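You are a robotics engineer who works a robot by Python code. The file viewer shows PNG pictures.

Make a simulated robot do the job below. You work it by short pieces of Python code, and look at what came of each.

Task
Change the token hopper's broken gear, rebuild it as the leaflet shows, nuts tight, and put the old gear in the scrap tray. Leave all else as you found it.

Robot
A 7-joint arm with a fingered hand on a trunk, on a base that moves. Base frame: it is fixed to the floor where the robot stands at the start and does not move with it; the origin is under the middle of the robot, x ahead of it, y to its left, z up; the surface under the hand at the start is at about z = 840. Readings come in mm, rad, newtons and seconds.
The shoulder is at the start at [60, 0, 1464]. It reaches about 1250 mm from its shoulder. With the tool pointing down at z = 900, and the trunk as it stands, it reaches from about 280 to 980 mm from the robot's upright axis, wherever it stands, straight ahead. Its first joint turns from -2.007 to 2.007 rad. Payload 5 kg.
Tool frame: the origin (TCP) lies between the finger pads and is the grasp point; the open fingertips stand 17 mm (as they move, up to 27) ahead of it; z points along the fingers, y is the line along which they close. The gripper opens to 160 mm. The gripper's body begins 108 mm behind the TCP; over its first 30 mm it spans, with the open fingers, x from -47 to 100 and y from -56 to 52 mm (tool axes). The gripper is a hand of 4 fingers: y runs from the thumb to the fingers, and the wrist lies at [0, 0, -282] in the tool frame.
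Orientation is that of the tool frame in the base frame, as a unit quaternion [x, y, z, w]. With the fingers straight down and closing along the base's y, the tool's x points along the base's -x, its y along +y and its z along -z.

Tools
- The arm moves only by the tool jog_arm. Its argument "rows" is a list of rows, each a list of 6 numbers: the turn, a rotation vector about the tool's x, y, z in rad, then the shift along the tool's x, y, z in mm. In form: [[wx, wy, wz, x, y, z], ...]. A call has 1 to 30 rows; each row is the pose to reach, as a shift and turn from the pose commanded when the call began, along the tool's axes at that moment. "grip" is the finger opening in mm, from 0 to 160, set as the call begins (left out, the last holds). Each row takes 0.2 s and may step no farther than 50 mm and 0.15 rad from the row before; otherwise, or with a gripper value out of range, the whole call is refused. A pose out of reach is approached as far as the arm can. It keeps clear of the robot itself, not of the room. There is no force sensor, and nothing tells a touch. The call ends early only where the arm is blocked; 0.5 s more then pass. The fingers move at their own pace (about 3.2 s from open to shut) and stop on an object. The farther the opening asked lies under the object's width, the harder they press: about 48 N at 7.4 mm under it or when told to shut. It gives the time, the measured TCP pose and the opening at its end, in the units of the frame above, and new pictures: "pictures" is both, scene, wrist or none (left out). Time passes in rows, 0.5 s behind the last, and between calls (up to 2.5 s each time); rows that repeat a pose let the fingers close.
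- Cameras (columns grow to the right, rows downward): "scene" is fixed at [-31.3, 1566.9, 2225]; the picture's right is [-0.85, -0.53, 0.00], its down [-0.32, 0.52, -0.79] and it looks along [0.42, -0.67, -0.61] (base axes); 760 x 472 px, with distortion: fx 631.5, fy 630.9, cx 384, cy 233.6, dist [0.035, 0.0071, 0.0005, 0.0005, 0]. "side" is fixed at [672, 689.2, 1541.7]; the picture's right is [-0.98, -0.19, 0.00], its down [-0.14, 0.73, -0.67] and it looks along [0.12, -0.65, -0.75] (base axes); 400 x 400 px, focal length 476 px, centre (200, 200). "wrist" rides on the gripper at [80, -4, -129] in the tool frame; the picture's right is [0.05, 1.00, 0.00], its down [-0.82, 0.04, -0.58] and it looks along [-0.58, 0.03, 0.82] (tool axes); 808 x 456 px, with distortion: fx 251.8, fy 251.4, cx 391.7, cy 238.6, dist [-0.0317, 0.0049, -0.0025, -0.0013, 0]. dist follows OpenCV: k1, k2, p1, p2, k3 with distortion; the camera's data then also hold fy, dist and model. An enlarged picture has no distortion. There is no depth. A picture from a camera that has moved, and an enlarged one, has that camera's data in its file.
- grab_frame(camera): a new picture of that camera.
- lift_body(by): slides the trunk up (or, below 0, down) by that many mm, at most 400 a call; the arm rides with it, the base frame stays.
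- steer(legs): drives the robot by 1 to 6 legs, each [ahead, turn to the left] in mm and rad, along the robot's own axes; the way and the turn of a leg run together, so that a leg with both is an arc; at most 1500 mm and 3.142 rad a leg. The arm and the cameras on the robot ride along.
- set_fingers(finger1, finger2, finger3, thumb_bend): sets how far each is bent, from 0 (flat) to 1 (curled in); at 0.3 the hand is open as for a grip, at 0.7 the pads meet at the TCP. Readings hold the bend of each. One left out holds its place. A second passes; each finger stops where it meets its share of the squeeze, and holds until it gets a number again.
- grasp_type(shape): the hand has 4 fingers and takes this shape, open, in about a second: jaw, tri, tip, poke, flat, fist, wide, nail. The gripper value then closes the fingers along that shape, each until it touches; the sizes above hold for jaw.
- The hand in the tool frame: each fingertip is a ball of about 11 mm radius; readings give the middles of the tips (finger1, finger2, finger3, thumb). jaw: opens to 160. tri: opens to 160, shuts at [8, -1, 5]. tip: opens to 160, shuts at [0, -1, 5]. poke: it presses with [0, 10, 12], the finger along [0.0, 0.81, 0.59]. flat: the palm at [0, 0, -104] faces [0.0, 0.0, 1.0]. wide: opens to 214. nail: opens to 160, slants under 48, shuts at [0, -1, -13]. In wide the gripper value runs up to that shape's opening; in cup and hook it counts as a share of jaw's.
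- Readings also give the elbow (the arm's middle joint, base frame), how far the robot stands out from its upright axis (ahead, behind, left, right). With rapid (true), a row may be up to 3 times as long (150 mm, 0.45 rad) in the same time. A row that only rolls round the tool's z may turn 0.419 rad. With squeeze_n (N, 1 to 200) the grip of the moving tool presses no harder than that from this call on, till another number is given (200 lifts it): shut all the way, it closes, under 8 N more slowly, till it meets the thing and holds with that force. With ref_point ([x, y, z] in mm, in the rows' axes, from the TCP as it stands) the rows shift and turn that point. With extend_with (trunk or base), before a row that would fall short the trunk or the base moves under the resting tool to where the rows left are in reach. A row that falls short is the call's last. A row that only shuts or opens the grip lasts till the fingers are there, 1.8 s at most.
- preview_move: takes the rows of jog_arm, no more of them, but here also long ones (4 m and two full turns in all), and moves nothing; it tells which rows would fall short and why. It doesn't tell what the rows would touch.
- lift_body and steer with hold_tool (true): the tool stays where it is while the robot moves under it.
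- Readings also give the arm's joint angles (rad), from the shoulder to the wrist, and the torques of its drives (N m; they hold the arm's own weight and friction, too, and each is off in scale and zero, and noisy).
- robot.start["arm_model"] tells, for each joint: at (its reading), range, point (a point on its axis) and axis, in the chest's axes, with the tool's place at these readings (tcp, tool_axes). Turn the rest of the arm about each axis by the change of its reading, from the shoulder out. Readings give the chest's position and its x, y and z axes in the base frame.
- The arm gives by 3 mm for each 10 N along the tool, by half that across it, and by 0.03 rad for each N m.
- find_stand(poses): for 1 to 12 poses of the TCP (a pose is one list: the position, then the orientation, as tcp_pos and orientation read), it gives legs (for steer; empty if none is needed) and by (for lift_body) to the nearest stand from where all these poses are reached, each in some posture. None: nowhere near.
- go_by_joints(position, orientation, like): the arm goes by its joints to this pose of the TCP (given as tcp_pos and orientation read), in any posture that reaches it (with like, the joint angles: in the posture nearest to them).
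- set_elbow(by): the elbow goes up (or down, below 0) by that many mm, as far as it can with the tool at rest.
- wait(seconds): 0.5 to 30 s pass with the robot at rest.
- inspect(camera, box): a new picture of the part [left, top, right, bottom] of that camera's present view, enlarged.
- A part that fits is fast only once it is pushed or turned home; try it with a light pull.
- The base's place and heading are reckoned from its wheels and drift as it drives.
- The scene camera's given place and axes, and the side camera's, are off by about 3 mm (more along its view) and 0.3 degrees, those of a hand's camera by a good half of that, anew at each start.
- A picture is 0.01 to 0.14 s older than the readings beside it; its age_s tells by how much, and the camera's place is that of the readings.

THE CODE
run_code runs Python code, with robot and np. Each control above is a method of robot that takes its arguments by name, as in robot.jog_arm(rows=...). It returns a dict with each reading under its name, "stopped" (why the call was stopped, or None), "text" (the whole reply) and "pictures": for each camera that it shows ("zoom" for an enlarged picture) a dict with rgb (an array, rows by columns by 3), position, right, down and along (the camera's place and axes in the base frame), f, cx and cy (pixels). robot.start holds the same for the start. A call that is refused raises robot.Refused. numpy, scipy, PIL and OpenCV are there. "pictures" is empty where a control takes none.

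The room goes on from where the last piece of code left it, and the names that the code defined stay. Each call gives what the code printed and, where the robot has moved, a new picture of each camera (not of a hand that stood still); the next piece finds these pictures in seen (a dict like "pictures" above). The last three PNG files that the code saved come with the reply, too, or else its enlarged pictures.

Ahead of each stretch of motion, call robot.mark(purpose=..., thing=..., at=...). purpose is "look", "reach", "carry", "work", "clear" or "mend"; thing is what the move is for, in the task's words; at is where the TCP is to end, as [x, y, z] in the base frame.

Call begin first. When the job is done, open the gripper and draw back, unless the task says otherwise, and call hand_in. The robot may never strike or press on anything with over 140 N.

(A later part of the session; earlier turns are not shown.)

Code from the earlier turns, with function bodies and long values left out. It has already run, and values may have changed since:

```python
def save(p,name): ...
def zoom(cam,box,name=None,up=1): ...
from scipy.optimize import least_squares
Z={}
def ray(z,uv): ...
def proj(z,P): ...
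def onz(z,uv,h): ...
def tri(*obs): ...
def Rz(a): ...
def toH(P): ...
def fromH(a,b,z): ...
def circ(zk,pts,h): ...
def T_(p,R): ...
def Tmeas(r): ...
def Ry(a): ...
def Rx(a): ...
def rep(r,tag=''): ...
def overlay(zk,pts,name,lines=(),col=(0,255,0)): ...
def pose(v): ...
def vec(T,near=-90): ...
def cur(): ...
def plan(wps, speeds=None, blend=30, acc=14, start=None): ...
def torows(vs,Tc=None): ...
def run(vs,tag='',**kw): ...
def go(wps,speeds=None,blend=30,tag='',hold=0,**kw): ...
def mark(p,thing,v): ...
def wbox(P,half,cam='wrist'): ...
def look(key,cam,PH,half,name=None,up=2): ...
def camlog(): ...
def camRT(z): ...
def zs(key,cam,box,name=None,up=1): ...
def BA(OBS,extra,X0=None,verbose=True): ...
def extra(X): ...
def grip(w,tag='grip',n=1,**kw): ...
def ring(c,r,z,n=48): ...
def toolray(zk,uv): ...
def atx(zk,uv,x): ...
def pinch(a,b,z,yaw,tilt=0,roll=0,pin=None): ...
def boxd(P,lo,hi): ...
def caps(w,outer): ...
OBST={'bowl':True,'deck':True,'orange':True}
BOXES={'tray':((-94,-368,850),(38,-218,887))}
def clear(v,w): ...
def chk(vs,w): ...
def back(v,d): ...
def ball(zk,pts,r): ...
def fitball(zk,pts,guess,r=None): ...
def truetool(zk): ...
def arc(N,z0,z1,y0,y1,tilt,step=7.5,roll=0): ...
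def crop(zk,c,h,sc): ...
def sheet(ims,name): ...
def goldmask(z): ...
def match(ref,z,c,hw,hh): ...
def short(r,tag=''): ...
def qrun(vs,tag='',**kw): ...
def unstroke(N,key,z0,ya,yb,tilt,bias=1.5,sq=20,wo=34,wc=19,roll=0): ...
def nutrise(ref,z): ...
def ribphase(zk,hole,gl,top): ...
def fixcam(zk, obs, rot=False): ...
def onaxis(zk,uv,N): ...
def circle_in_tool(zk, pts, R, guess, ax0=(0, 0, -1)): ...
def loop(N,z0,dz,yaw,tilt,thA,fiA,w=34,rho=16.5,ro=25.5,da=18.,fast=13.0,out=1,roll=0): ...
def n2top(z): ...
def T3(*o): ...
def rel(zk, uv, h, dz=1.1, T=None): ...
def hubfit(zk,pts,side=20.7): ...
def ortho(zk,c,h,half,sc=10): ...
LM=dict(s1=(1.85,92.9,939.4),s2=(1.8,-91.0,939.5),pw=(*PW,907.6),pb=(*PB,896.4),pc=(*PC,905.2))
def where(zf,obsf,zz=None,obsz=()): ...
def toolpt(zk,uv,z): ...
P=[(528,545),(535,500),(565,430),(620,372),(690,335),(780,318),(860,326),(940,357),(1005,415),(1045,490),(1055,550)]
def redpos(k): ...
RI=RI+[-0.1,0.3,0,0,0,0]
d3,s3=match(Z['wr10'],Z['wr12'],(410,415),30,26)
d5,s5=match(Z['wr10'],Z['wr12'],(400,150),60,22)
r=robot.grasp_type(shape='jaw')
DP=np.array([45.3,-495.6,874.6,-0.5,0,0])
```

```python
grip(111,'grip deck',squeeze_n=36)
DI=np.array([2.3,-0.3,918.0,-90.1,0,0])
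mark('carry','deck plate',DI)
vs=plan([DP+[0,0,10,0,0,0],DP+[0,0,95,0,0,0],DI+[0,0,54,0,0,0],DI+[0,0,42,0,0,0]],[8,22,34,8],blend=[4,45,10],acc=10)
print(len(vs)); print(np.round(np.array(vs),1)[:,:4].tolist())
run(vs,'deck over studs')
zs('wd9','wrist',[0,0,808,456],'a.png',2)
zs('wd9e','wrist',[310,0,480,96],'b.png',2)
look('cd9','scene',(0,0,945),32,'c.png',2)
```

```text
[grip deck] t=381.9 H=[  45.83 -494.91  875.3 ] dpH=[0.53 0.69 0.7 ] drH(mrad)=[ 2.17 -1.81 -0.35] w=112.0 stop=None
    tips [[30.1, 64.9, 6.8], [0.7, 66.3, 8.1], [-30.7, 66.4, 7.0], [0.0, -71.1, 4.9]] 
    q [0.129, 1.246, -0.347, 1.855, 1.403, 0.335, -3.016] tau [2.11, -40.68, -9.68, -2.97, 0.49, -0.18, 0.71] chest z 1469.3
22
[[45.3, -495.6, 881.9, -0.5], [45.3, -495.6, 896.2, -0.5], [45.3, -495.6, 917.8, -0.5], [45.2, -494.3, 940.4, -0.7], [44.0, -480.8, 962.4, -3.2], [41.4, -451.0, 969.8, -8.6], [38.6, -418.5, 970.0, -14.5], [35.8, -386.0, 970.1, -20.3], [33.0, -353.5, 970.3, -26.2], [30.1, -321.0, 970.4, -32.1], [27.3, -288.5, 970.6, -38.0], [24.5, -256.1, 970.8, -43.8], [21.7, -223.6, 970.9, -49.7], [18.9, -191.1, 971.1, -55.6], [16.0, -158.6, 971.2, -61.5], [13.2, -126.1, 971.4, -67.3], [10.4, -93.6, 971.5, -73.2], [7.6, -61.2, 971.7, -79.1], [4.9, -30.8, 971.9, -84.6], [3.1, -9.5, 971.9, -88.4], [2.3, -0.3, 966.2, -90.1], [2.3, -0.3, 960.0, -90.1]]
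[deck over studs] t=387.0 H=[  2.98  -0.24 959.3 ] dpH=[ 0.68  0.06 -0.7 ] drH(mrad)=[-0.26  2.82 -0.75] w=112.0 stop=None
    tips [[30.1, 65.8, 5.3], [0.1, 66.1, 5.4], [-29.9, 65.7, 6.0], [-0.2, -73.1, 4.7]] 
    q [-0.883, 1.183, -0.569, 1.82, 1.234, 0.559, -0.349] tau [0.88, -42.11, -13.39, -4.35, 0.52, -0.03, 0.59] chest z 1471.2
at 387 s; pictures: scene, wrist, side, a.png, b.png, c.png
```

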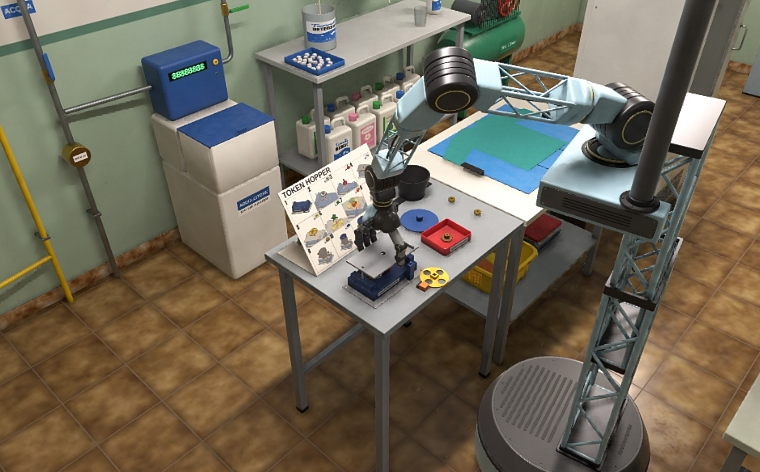

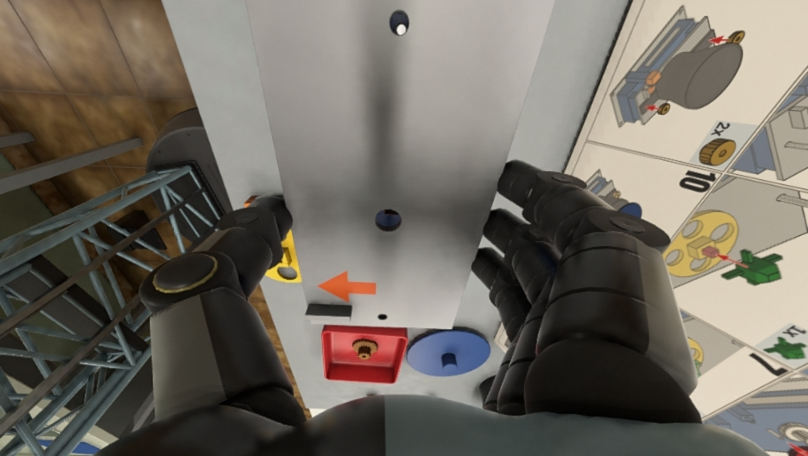

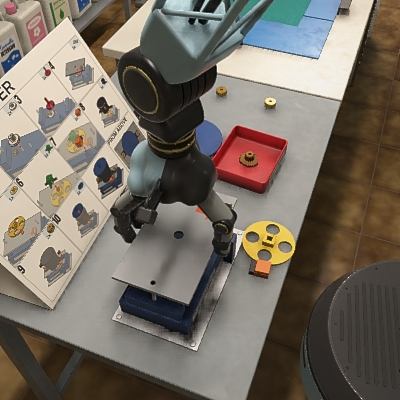

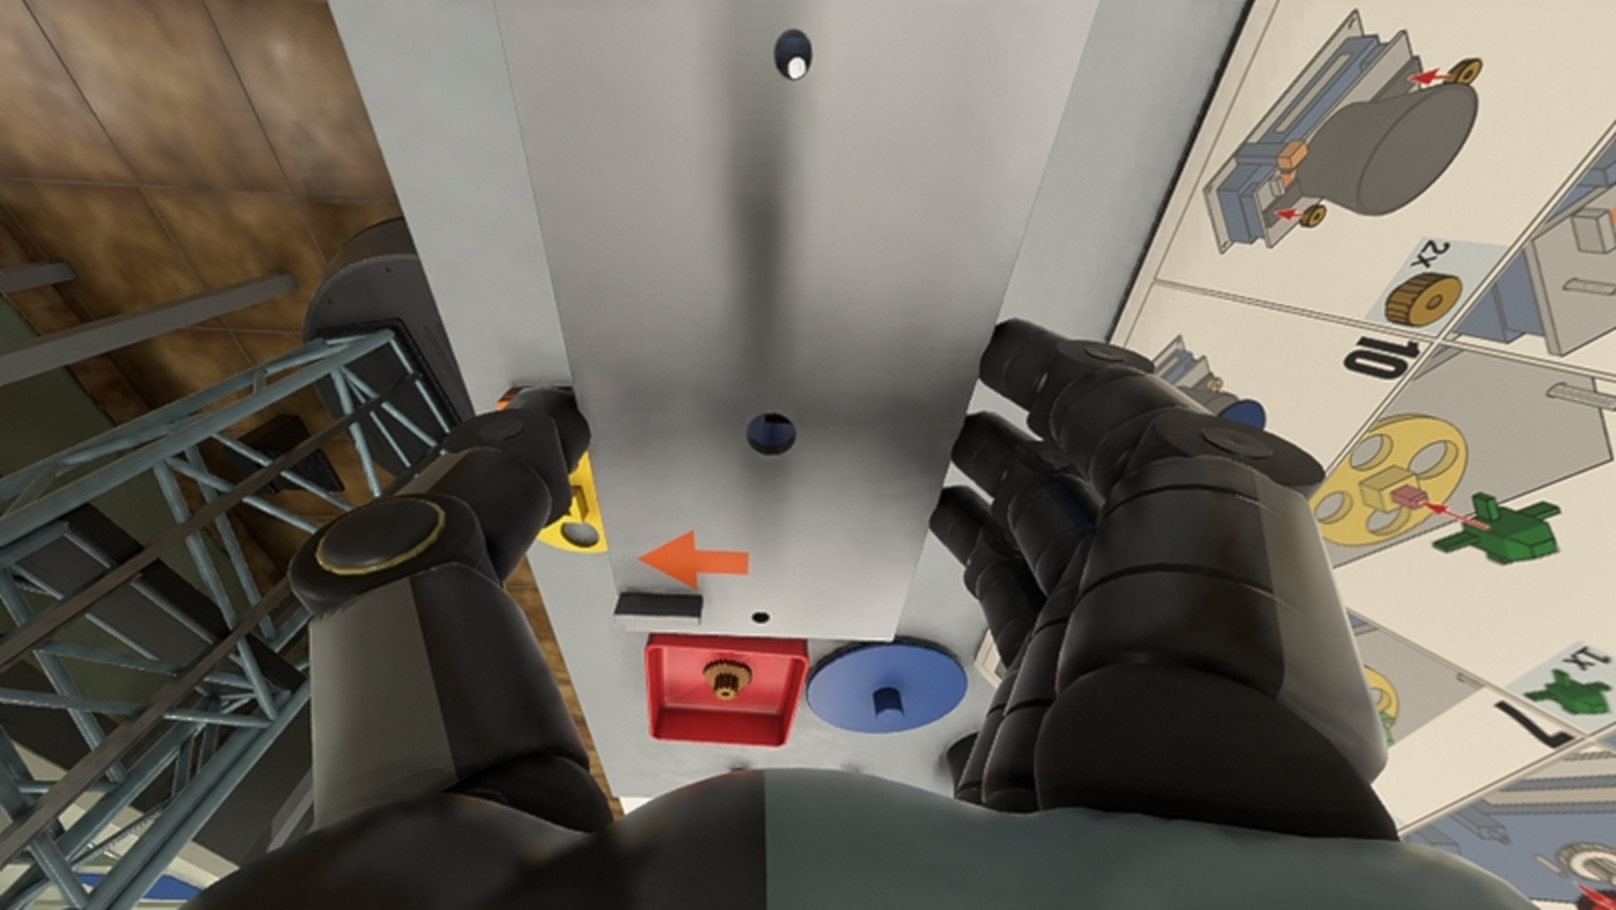

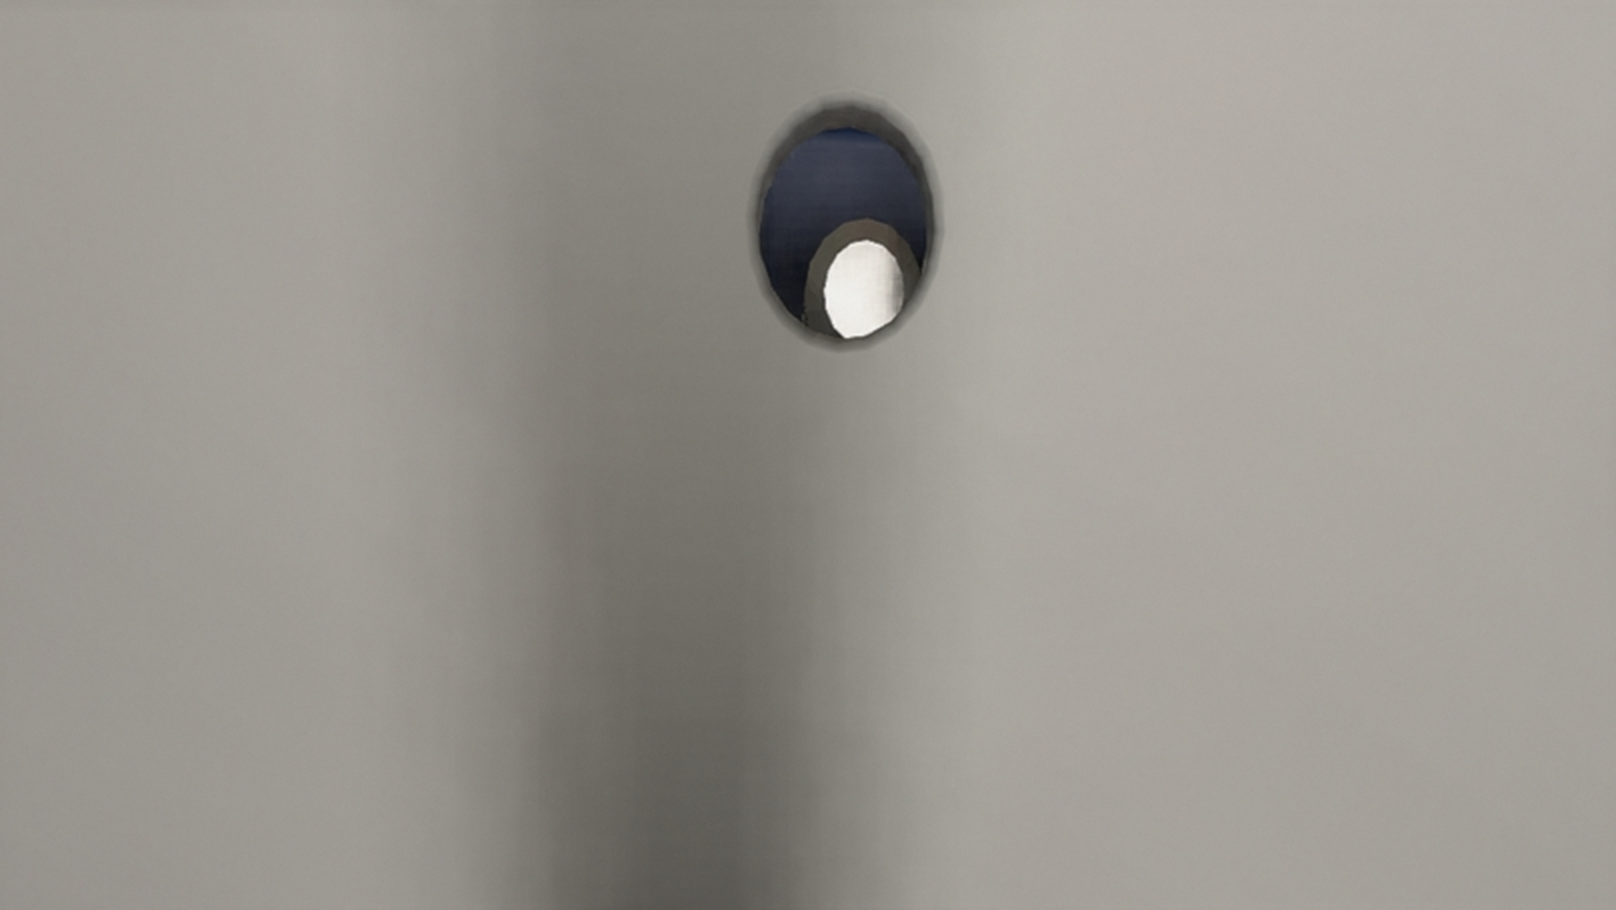

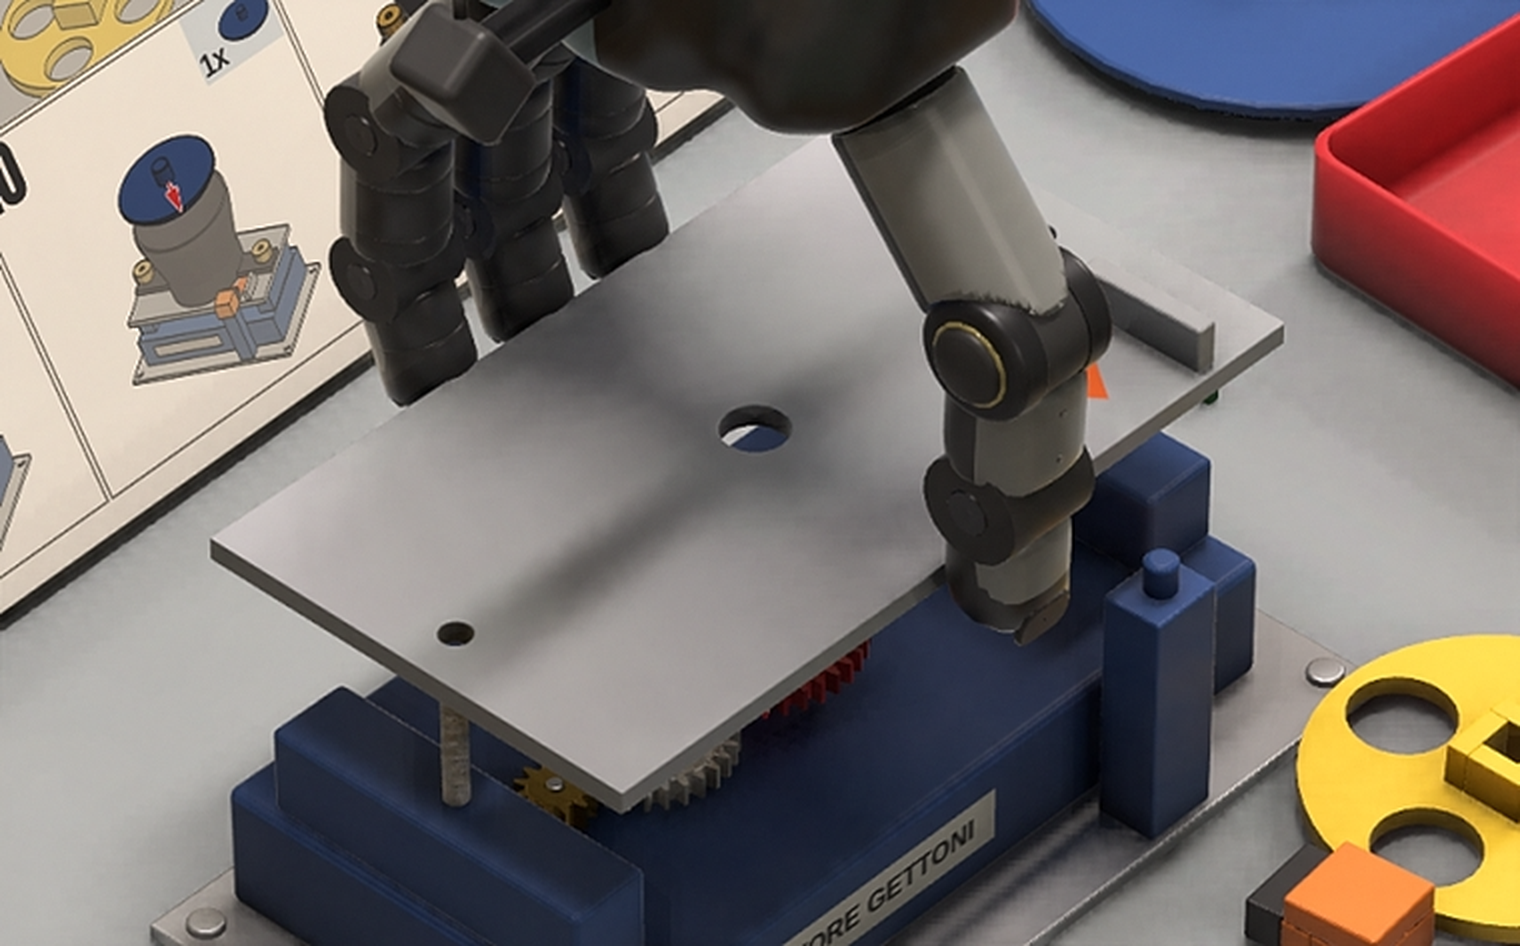

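```python
look('sd9','side',(0,0,950),75,'a.png',3)
Z['wd9e']['st']=Z['wd9']['st']
print(fixcam('wd9',[(LM['s1'],(863,290),'wd9e')])); print(vec(truetool('wd9')))
print('h1',T3(('wd9e',(845,224)),('cd9',(455,633))),'hc',T3(('wd9',(772,433)),('cd9',(755,428))),'corner',T3(('wd9',(892,640)),('cd9',(1283,324))))
```

```text
(array([ 0.35,  0.1 ,  0.02,  0.04, -0.12, -0.01]), np.float64(0.037990490739503))
[  2.17  -0.58 960.69 -90.12  -0.16  -0.01]
h1 (array([  0.4,  93.4, 958.4]), np.float64(0.0)) hc (array([ -0.1,   1.6, 958.4]), np.float64(0.2)) corner (array([ 116.4, -315.9,  776. ]), np.float64(30.9))
at 387 s; pictures: a.png
```

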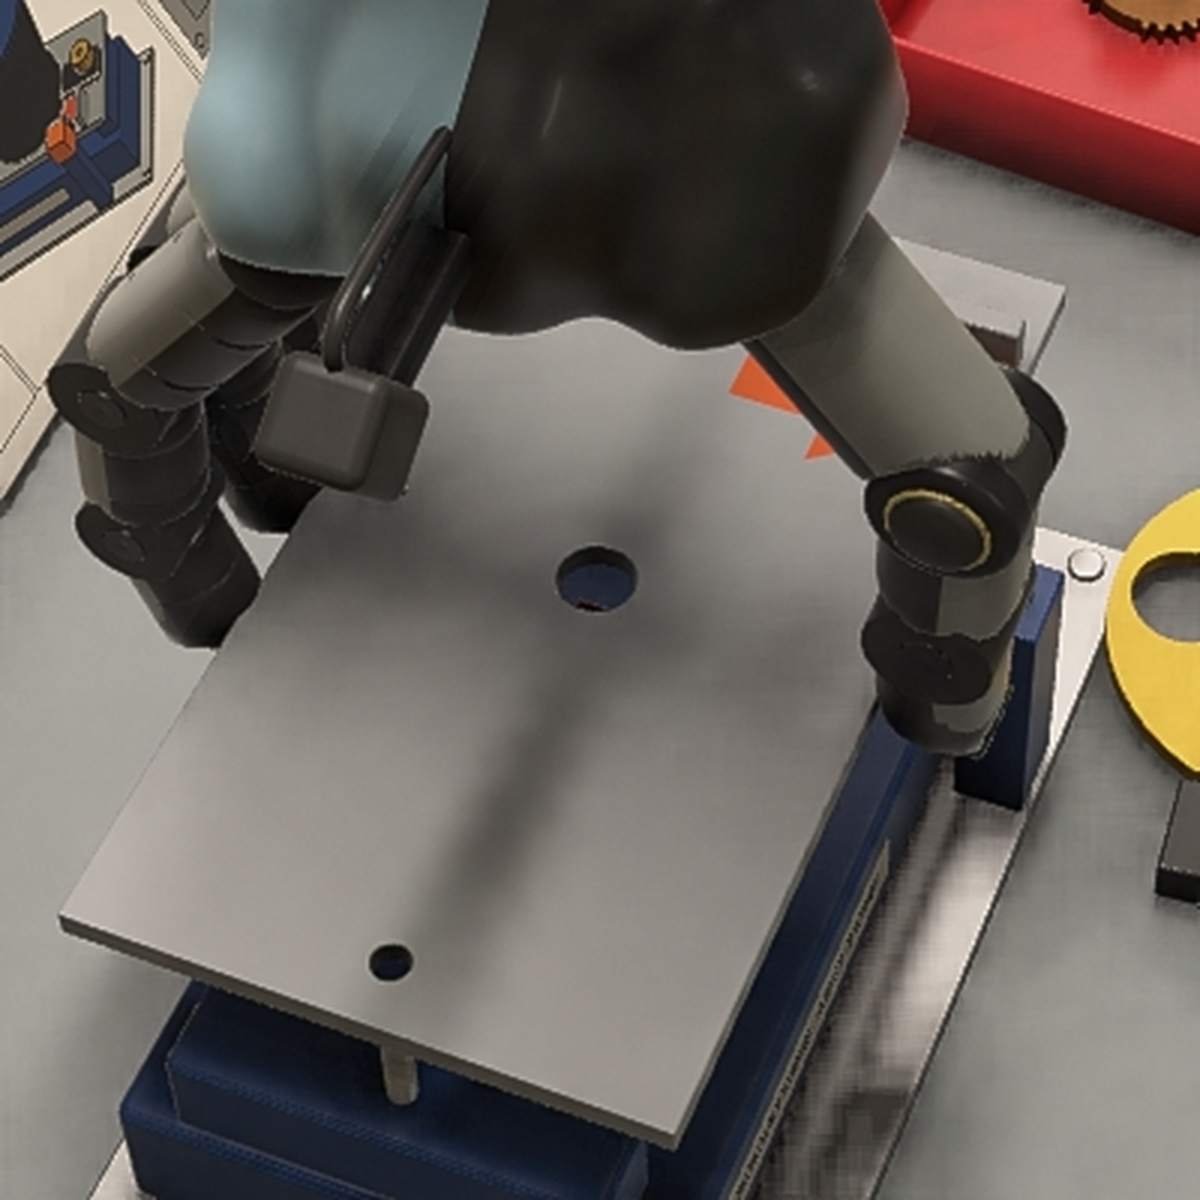

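```python
F={'h1':((391,962),(455,633),(0,92)),'hc':((596,579),(755,428),(0,0)),'cNL':((677,1136),(622,797),(-59.5,105)),'cFL':((59,916),(210,541),(59.5,105)),'cNR':((1065,287),(1283,324),(-59.5,-105))}
Q=[];M=[]
for k,(s,c,m) in F.items():
    p=T3(('sd9',s),('cd9',c)); print(k,p); Q.append(p[0]); M.append(m)
Q=np.array(Q);M=np.array(M,float)
def fit2(M,Q):
    def res(x): 
        c,s=np.cos(x[2]),np.sin(x[2]); return ((M@np.array([[c,s],[-s,c]]))+x[:2]-Q[:,:2]).ravel()
    r=least_squares(res,[0,0,0]); return r.x[:2],np.degrees(r.x[2]),np.round(r.fun,1)
print(fit2(M,Q))
print('wrist holes',[np.round(toH(onz(k,p,958.4)),1) for k,p in [('wd9e',(845,224)),('wd9',(772,433)),('wd9',(761,617))]])
```

```text
h1 (array([  0.3,  93.3, 958.3]), np.float64(0.1))
hc (array([ -0.1,   1.4, 958.4]), np.float64(0.0))
cNL (array([-60. , 106.4, 957.4]), np.float64(0.1))
cFL (array([ 60.7, 105.6, 956.8]), np.float64(0.1))
cNR (array([ -60.4, -103. ,  958.2]), np.float64(0.2))
(array([-0.25,  1.26]), np.float64(-0.3703439826849571), array([ 0. , -0. , -0.2, -0.1,  0.9,  0.2, -0.8,  0.3, -0. , -0.3]))
wrist holes [array([  0.4,  93.4, 958.4]), array([ -0.1,   1.8, 958.4]), array([ -0.9, -90.5, 958.4])]
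at 387 s; pictures: none, as the robot has not moved
```

```python
DI=DI+[1.9,-0.4,0,0.37,0,0]
go([DI+[0,0,37,0,0,0],DI+[0,0,31,0,0,0]],[3,4],blend=1,tag='deck near')
def deckpos(k):
    zs(k,'wrist',[0,0,808,456],None,2); zs(k+'e','wrist',[310,0,480,96],'b.png',2); look('c'+k,'scene',(0,0,945),32,'c.png',2); look('s'+k,'side',(0,0,950),75,None,3)
    Q=[]
    for n,(s,c,m) in F.items():
        ds,ss=match(Z['sd9'],Z['s'+k],np.array(s)/3,12,12); dc,sc=match(Z['cd9'],Z['c'+k],np.array(c)/2,16,14)
        p=T3(('s'+k,np.array(s)+3*ds),('c'+k,np.array(c)+2*dc)); print(n,p,round(ss,2),round(sc,2))
deckpos('wd10')
```

```text
[deck near] t=388.3 H=[  4.45  -0.47 950.6 ] dpH=[0.25 0.23 1.6 ] drH(mrad)=[-1.54  1.27 -1.57] w=112.9 stop=None
    tips [[30.1, 66.0, 7.4], [0.3, 65.7, 6.3], [-30.2, 65.6, 7.0], [-0.2, -73.1, 4.7]] 
    q [-0.88, 1.206, -0.567, 1.803, 1.251, 0.559, -0.363] tau [1.35, -42.84, -13.13, -3.99, 0.54, -0.19, 0.73] chest z 1472.3
h1 (array([  2.1,  93.6, 948.7]), np.float64(0.0)) 0.98 0.98
hc (array([  1.9,   1.3, 948.1]), np.float64(0.4)) 0.86 0.6
cNL (array([-58. , 106.2, 947.4]), np.float64(0.2)) 0.99 0.99
cFL (array([ 62. , 105.9, 947.4]), np.float64(0.1)) 0.98 0.97
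cNR (array([ -58. , -103.8,  947.7]), np.float64(0.4)) 0.95 0.99
at 388 s; pictures: scene, wrist, side, b.png, c.png
```

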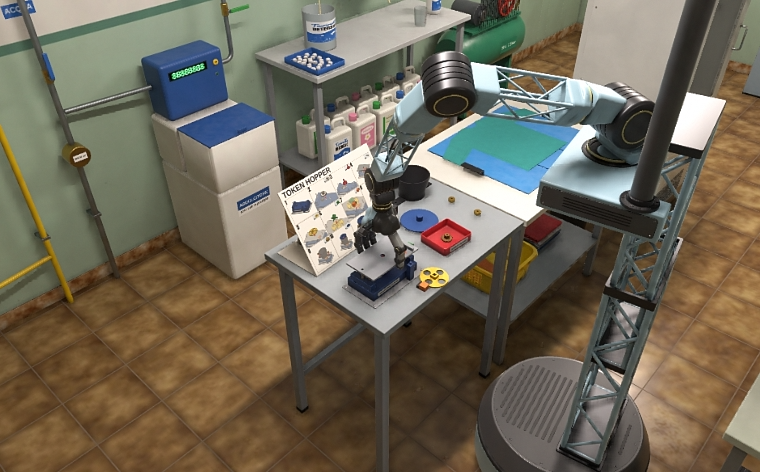

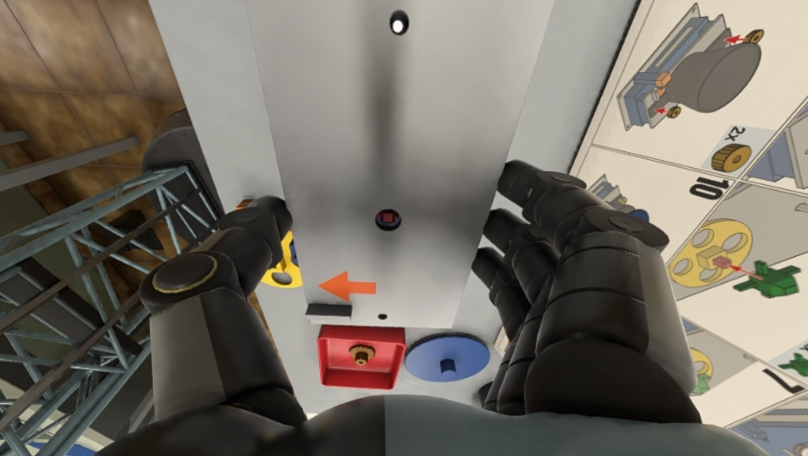

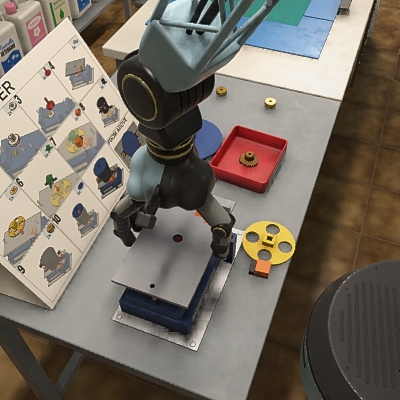

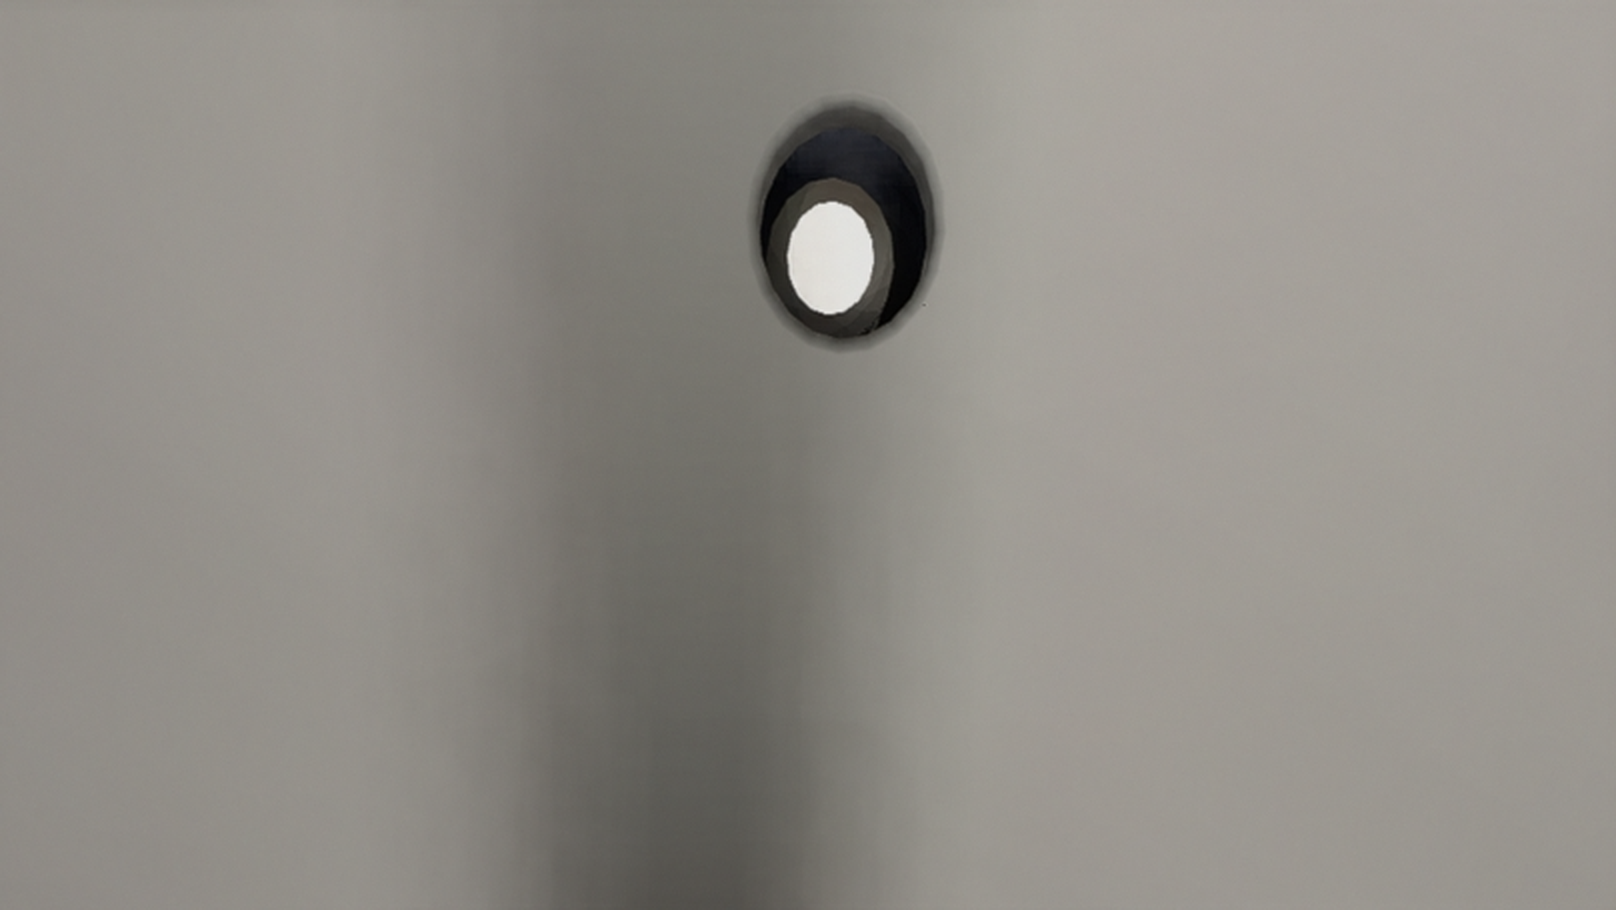

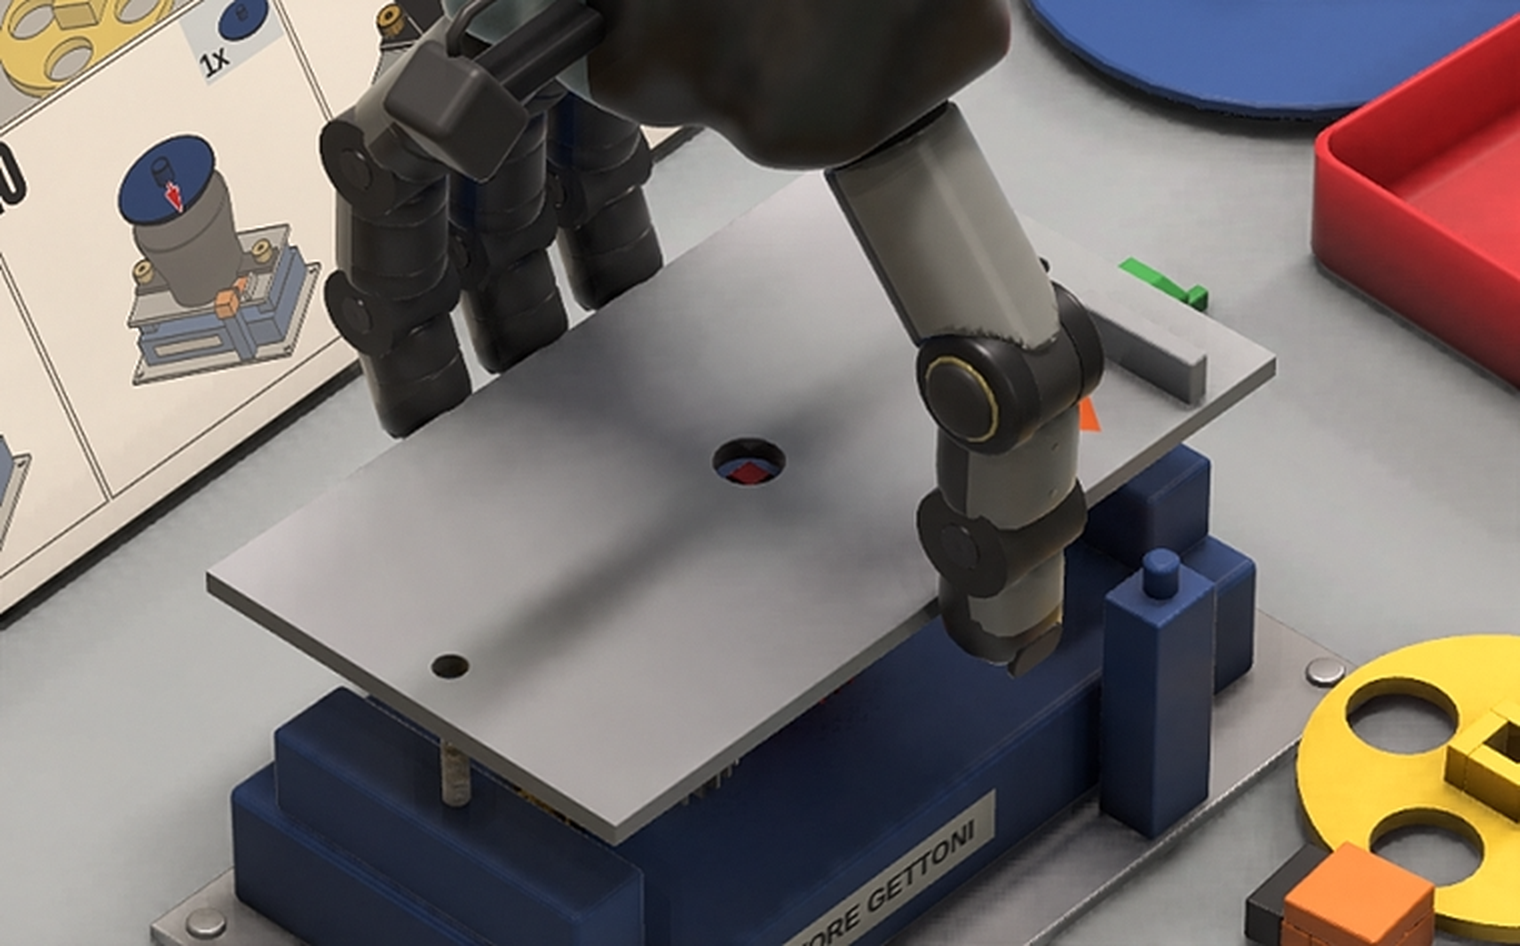

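```python
DI=DI+[-0.45,-0.45,0,0.05,0,0]
go([DI+[0,0,29.5,0,0,0],DI+[0,0,22.5,0,0,0]],[2,3],blend=0.5,tag='deck enter')
zs('wd11','wrist',[0,0,808,456],None,2)
m=[match(Z['wd9'],Z['wd11'],c,22,14) for c in [(345,280),(330,303)]]; print(m)
if max(np.abs(d).max() for d,s in m)<=1:
    go([DI+[-0.3,0,-0.8,0,0,0]],[6],tag='deck seated')
deckpos('wd12'); overlay('wd12',[],'a.png')
```

```text
[deck enter] t=389.6 H=[  4.56  -1.06 942.  ] dpH=[0.81 0.09 1.5 ] drH(mrad)=[-1.54  1.27 -2.44] w=113.1 stop=None
    tips [[30.1, 66.3, 6.1], [0.0, 65.8, 6.1], [-30.2, 65.6, 7.0], [-0.2, -73.1, 4.7]] 
    q [-0.871, 1.22, -0.557, 1.794, 1.258, 0.55, -0.368] tau [1.1, -42.69, -13.09, -4.08, 0.55, -0.18, 0.73] chest z 1472.3
[(array([0., 0.]), 0.9919103384017944), (array([0., 0.]), 0.9806382656097412)]
[deck seated] t=391.1 H=[  5.41  -2.32 919.4 ] dpH=[ 1.96 -1.17  2.2 ] drH(mrad)=[-2.82 -0.27 -2.44] w=113.1 stop=None
    tips [[30.1, 66.3, 6.1], [0.0, 66.4, 6.6], [-30.2, 65.6, 7.0], [-0.2, -73.1, 4.7]] 
    q [-0.852, 1.251, -0.529, 1.772, 1.276, 0.524, -0.384] tau [1.86, -41.05, -11.57, -3.7, 0.59, -0.18, 0.71] chest z 1472.4
h1 (array([ -42.6,  100.6, 1137.2]), np.float64(29.0)) 0.75 0.69
hc (array([-143. ,  180.9, 1225.4]), np.float64(14.3)) 0.58 0.56
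cNL (array([-100.4,   88.5, 1096.1]), np.float64(9.4)) 0.89 0.88
cFL (array([ 62.1, 104.2, 915.4]), np.float64(0.1)) 0.92 0.97
cNR (array([ -58.1, -105.1,  916.1]), np.float64(0.3)) 0.8 0.94
at 391 s; pictures: scene, wrist, side, b.png, c.png, a.png
```

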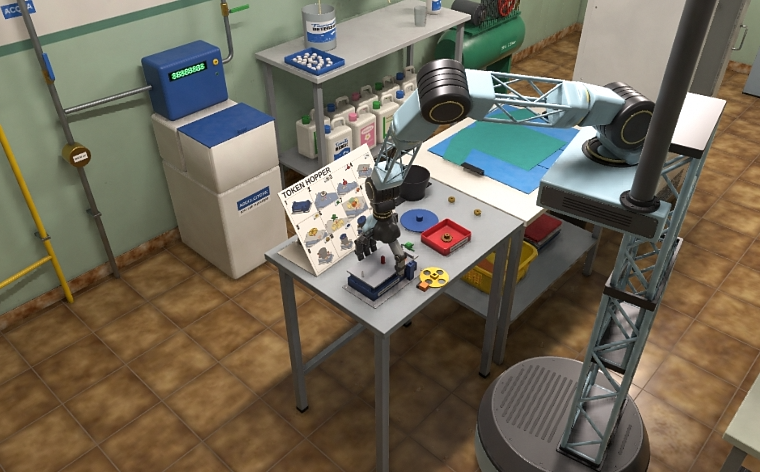

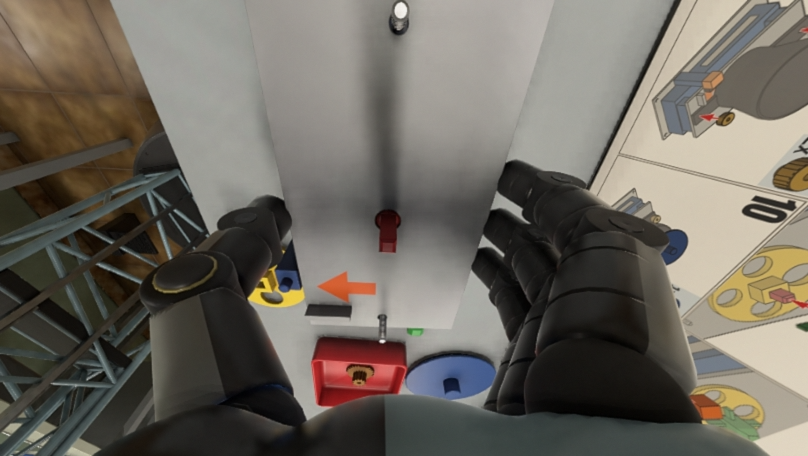

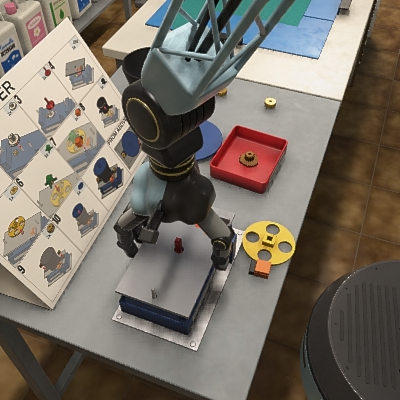

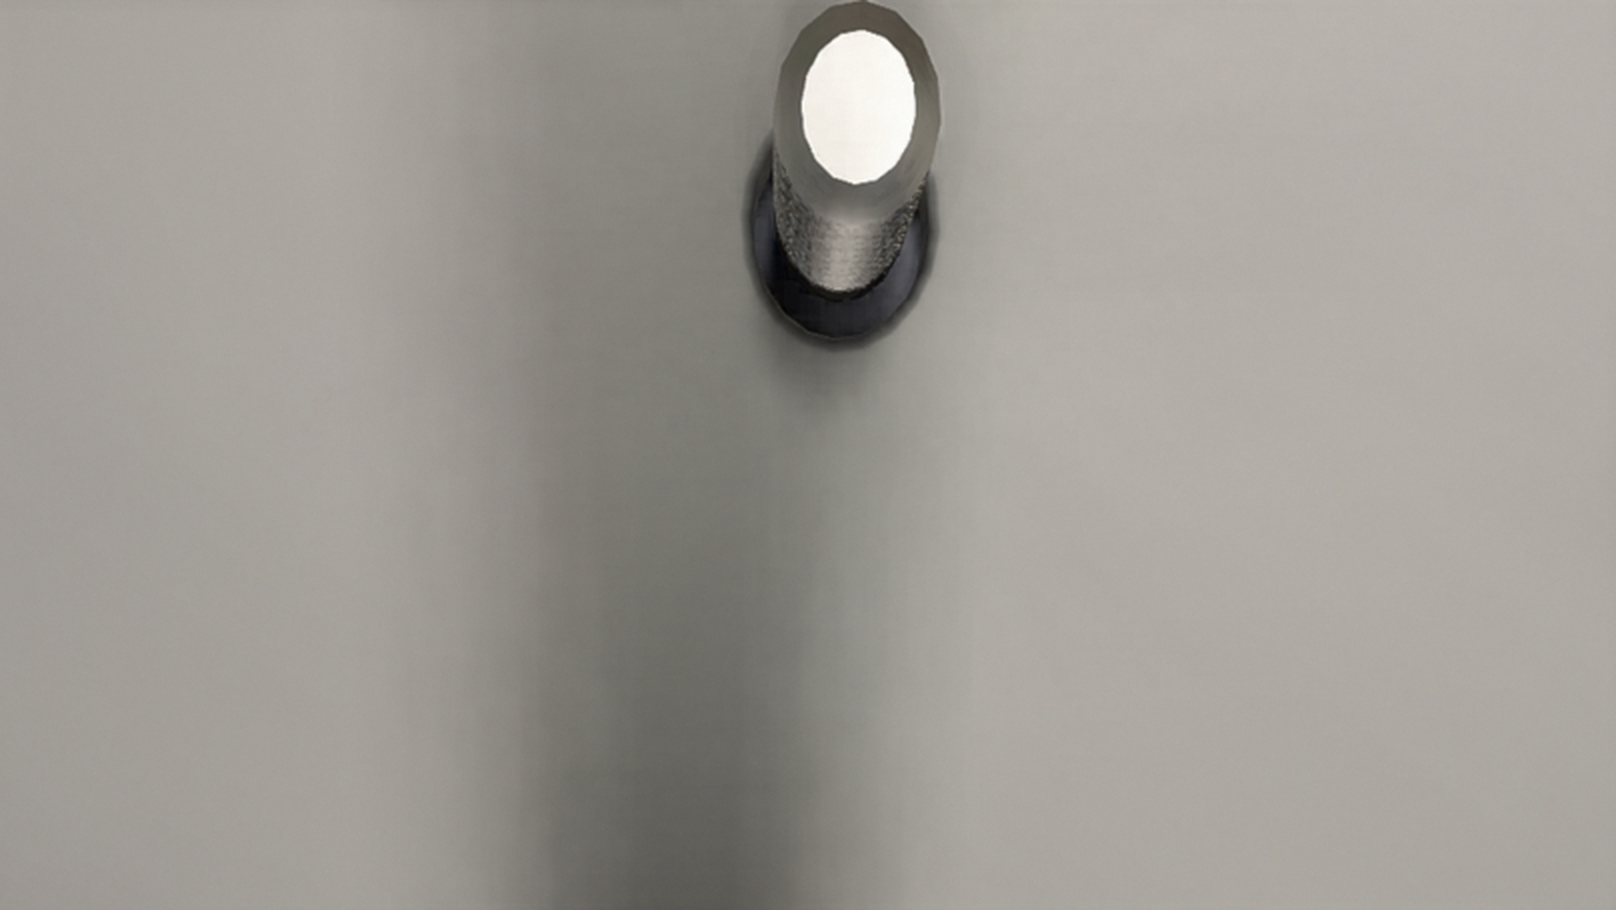

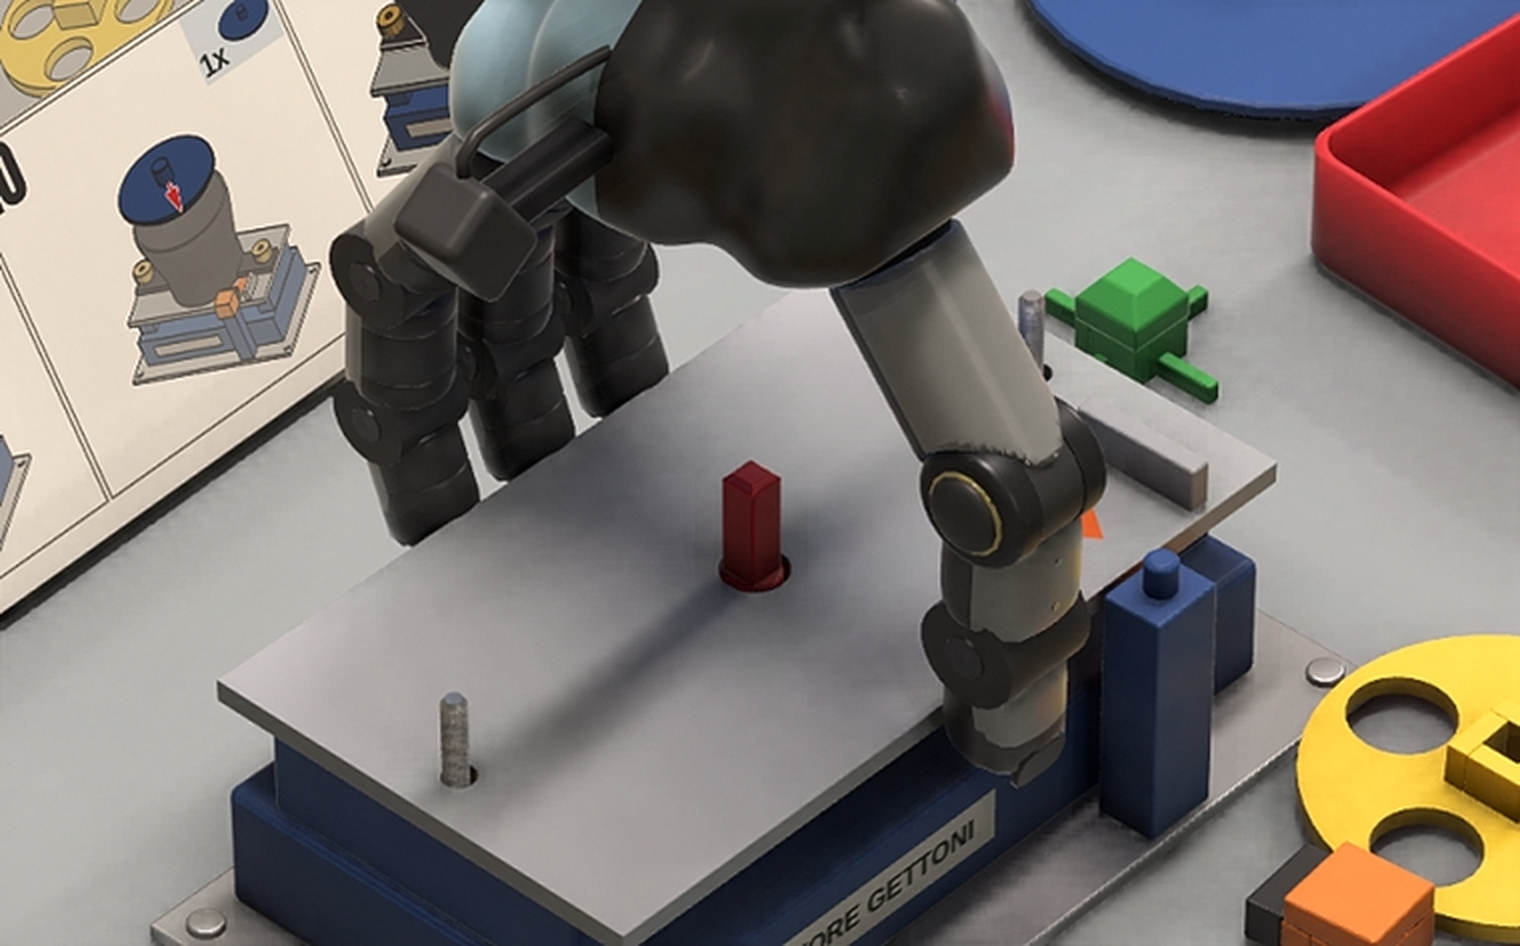

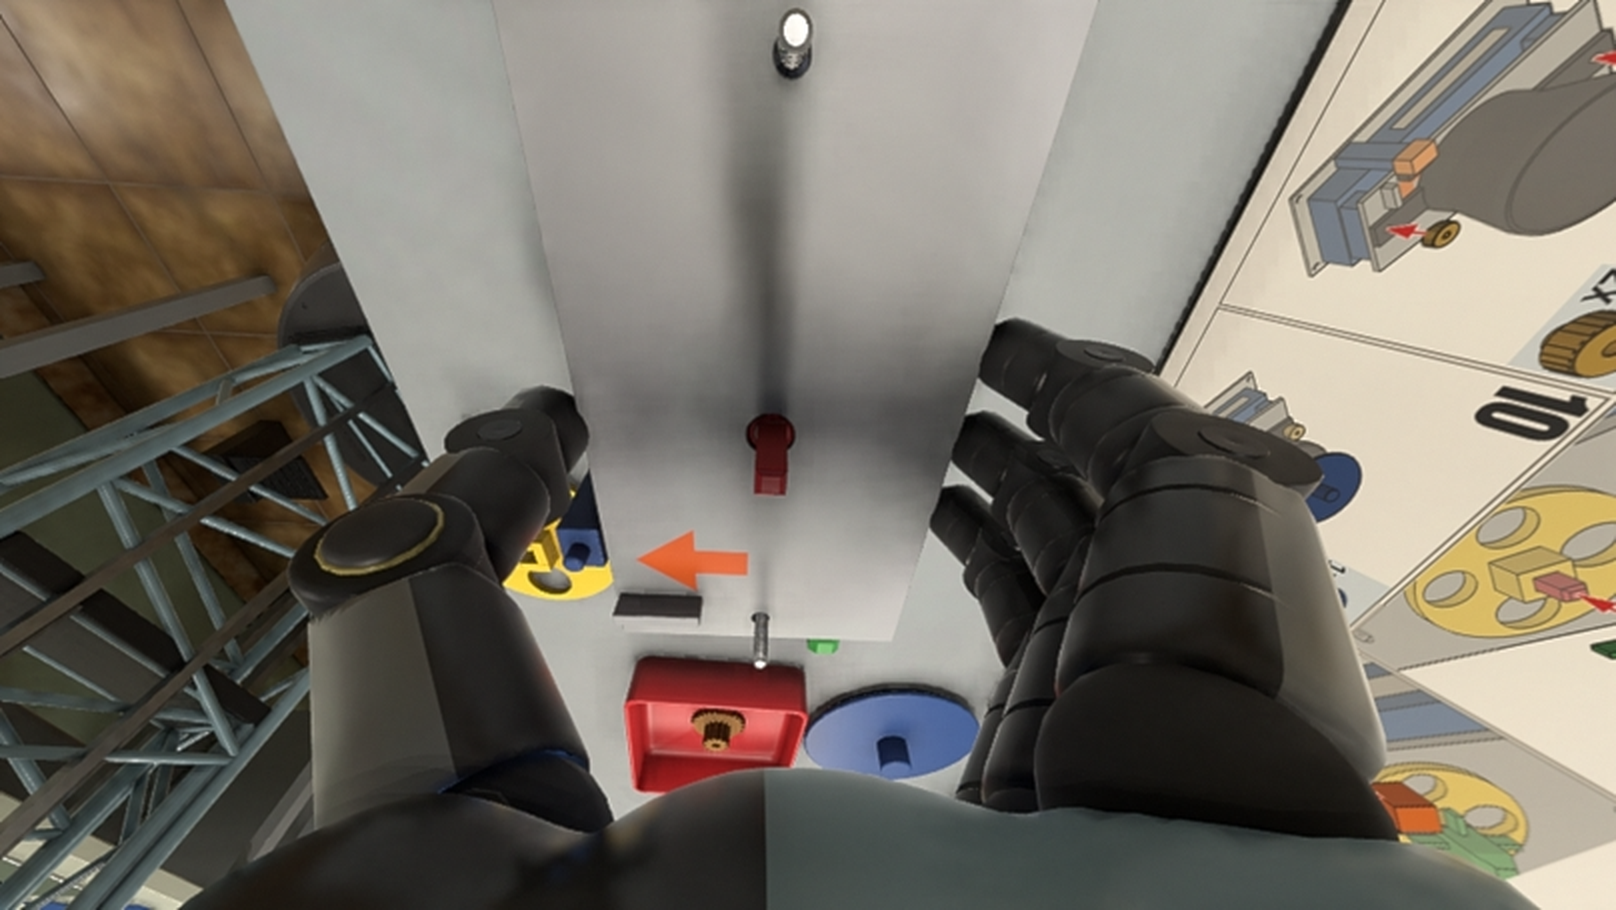

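```python
go([DI+[-0.4,1.0,-0.2,0,0,0]],[2],tag='deck centre')
mark('clear','deck plate',DI+[0,0,52,0,0,0])
grip(134,'release deck')
OBST['deck']=True
go([DI+[0,0,55,0,0,0]],[25],tag='off deck')
r=robot.grasp_type(shape='nail'); rep(r,'nail')
YG2=np.array([-123,-111.4,874,1.8,0,0])
mark('reach','yellow disc',YG2)
vs=plan([(-126,-111.4,972,1.8,0,0),(-125,-111.4,912,1.8,0,0)],[38,18],blend=25)
chk(vs[-5:],40)
run(vs,'over yellow',grip=34)
zs('wy6','wrist',[230,100,550,281],'a.png',2)
look('cy6','scene',(-123,-100,895),24,'b.png',2)
look('sy6','side',(-123,-100,895),45,'c.png',2)
```

```text
[deck centre] t=391.8 H=[  2.31   0.04 919.6 ] dpH=[-1.04  0.19  1.8 ] drH(mrad)=[-2.81 -0.27 -0.91] w=112.4 stop=None
    tips [[30.1, 66.3, 6.1], [-0.3, 65.8, 5.5], [-29.8, 66.4, 6.1], [-0.2, -73.1, 4.7]] 
    q [-0.86, 1.251, -0.539, 1.775, 1.283, 0.532, -0.386] tau [1.75, -41.11, -11.3, -3.67, 0.58, 0.03, 0.76] chest z 1469.6
[release deck] t=393.4 H=[  2.55  -0.12 919.1 ] dpH=[-0.8   0.03  1.3 ] drH(mrad)=[-1.54  1.27 -2.44] w=133.4 stop=None
    tips [[29.9, 77.2, 7.4], [-0.4, 77.5, 7.4], [-30.4, 77.1, 6.7], [0.4, -80.0, 3.9]] 
    q [-0.86, 1.251, -0.539, 1.773, 1.283, 0.534, -0.384] tau [1.42, -42.46, -12.71, -3.78, 0.5, -0.12, 0.74] chest z 1469.7
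[off deck] t=394.7 H=[  4.65  -2.06 975.8 ] dpH=[ 0.9  -0.91  2.8 ] drH(mrad)=[-1.54  1.27 -2.44] w=133.5 stop=None
    tips [[29.9, 77.2, 7.4], [-0.4, 77.5, 7.4], [-30.4, 77.1, 6.7], [0.4, -80.0, 3.9]] 
    q [-0.895, 1.168, -0.593, 1.831, 1.227, 0.578, -0.349] tau [0.91, -41.12, -13.18, -4.8, 0.41, -0.05, 0.8] chest z 1471.6
[nail] t=395.6 H=[  4.71  -1.84 975.4 ] dpH=[ 0.96 -0.69  2.4 ] drH(mrad)=[-1.54  1.27 -2.44] w=160.0 stop=None
    tips [[29.7, 120.0, -10.4], [0.4, 90.0, 7.3], [-30.3, 120.8, -12.5], [0.3, -92.7, 4.2]] 
    q [-0.897, 1.168, -0.593, 1.831, 1.227, 0.578, -0.349] tau [1.32, -41.35, -13.22, -4.05, 0.48, -0.13, 0.73] chest z 1471.5
5 rows; clearance bowl,deck,orange,rib,leaflet,table,boxes [1009.    28.3   10.9   53.4  246.    44.    67.7] [0 4 4 4 4 4 4]
[over yellow] t=399.9 H=[-124.52 -110.5   912.8 ] dpH=[0.48 0.9  0.8 ] drH(mrad)=[-1.99 -0.22 -0.29] w=33.5 stop=None
    tips [[29.7, 125.3, -15.3], [-0.2, 26.5, -12.4], [-30.6, 120.9, -12.6], [-0.5, -30.3, -13.7]] 
    q [-0.192, 1.122, 0.199, 2.166, 0.929, -0.227, -2.056] tau [1.13, -37.11, 0.73, 0.22, 0.43, -0.03, 0.77] chest z 1471.5
at 400 s; pictures: scene, wrist, side, a.png, b.png, c.png
```

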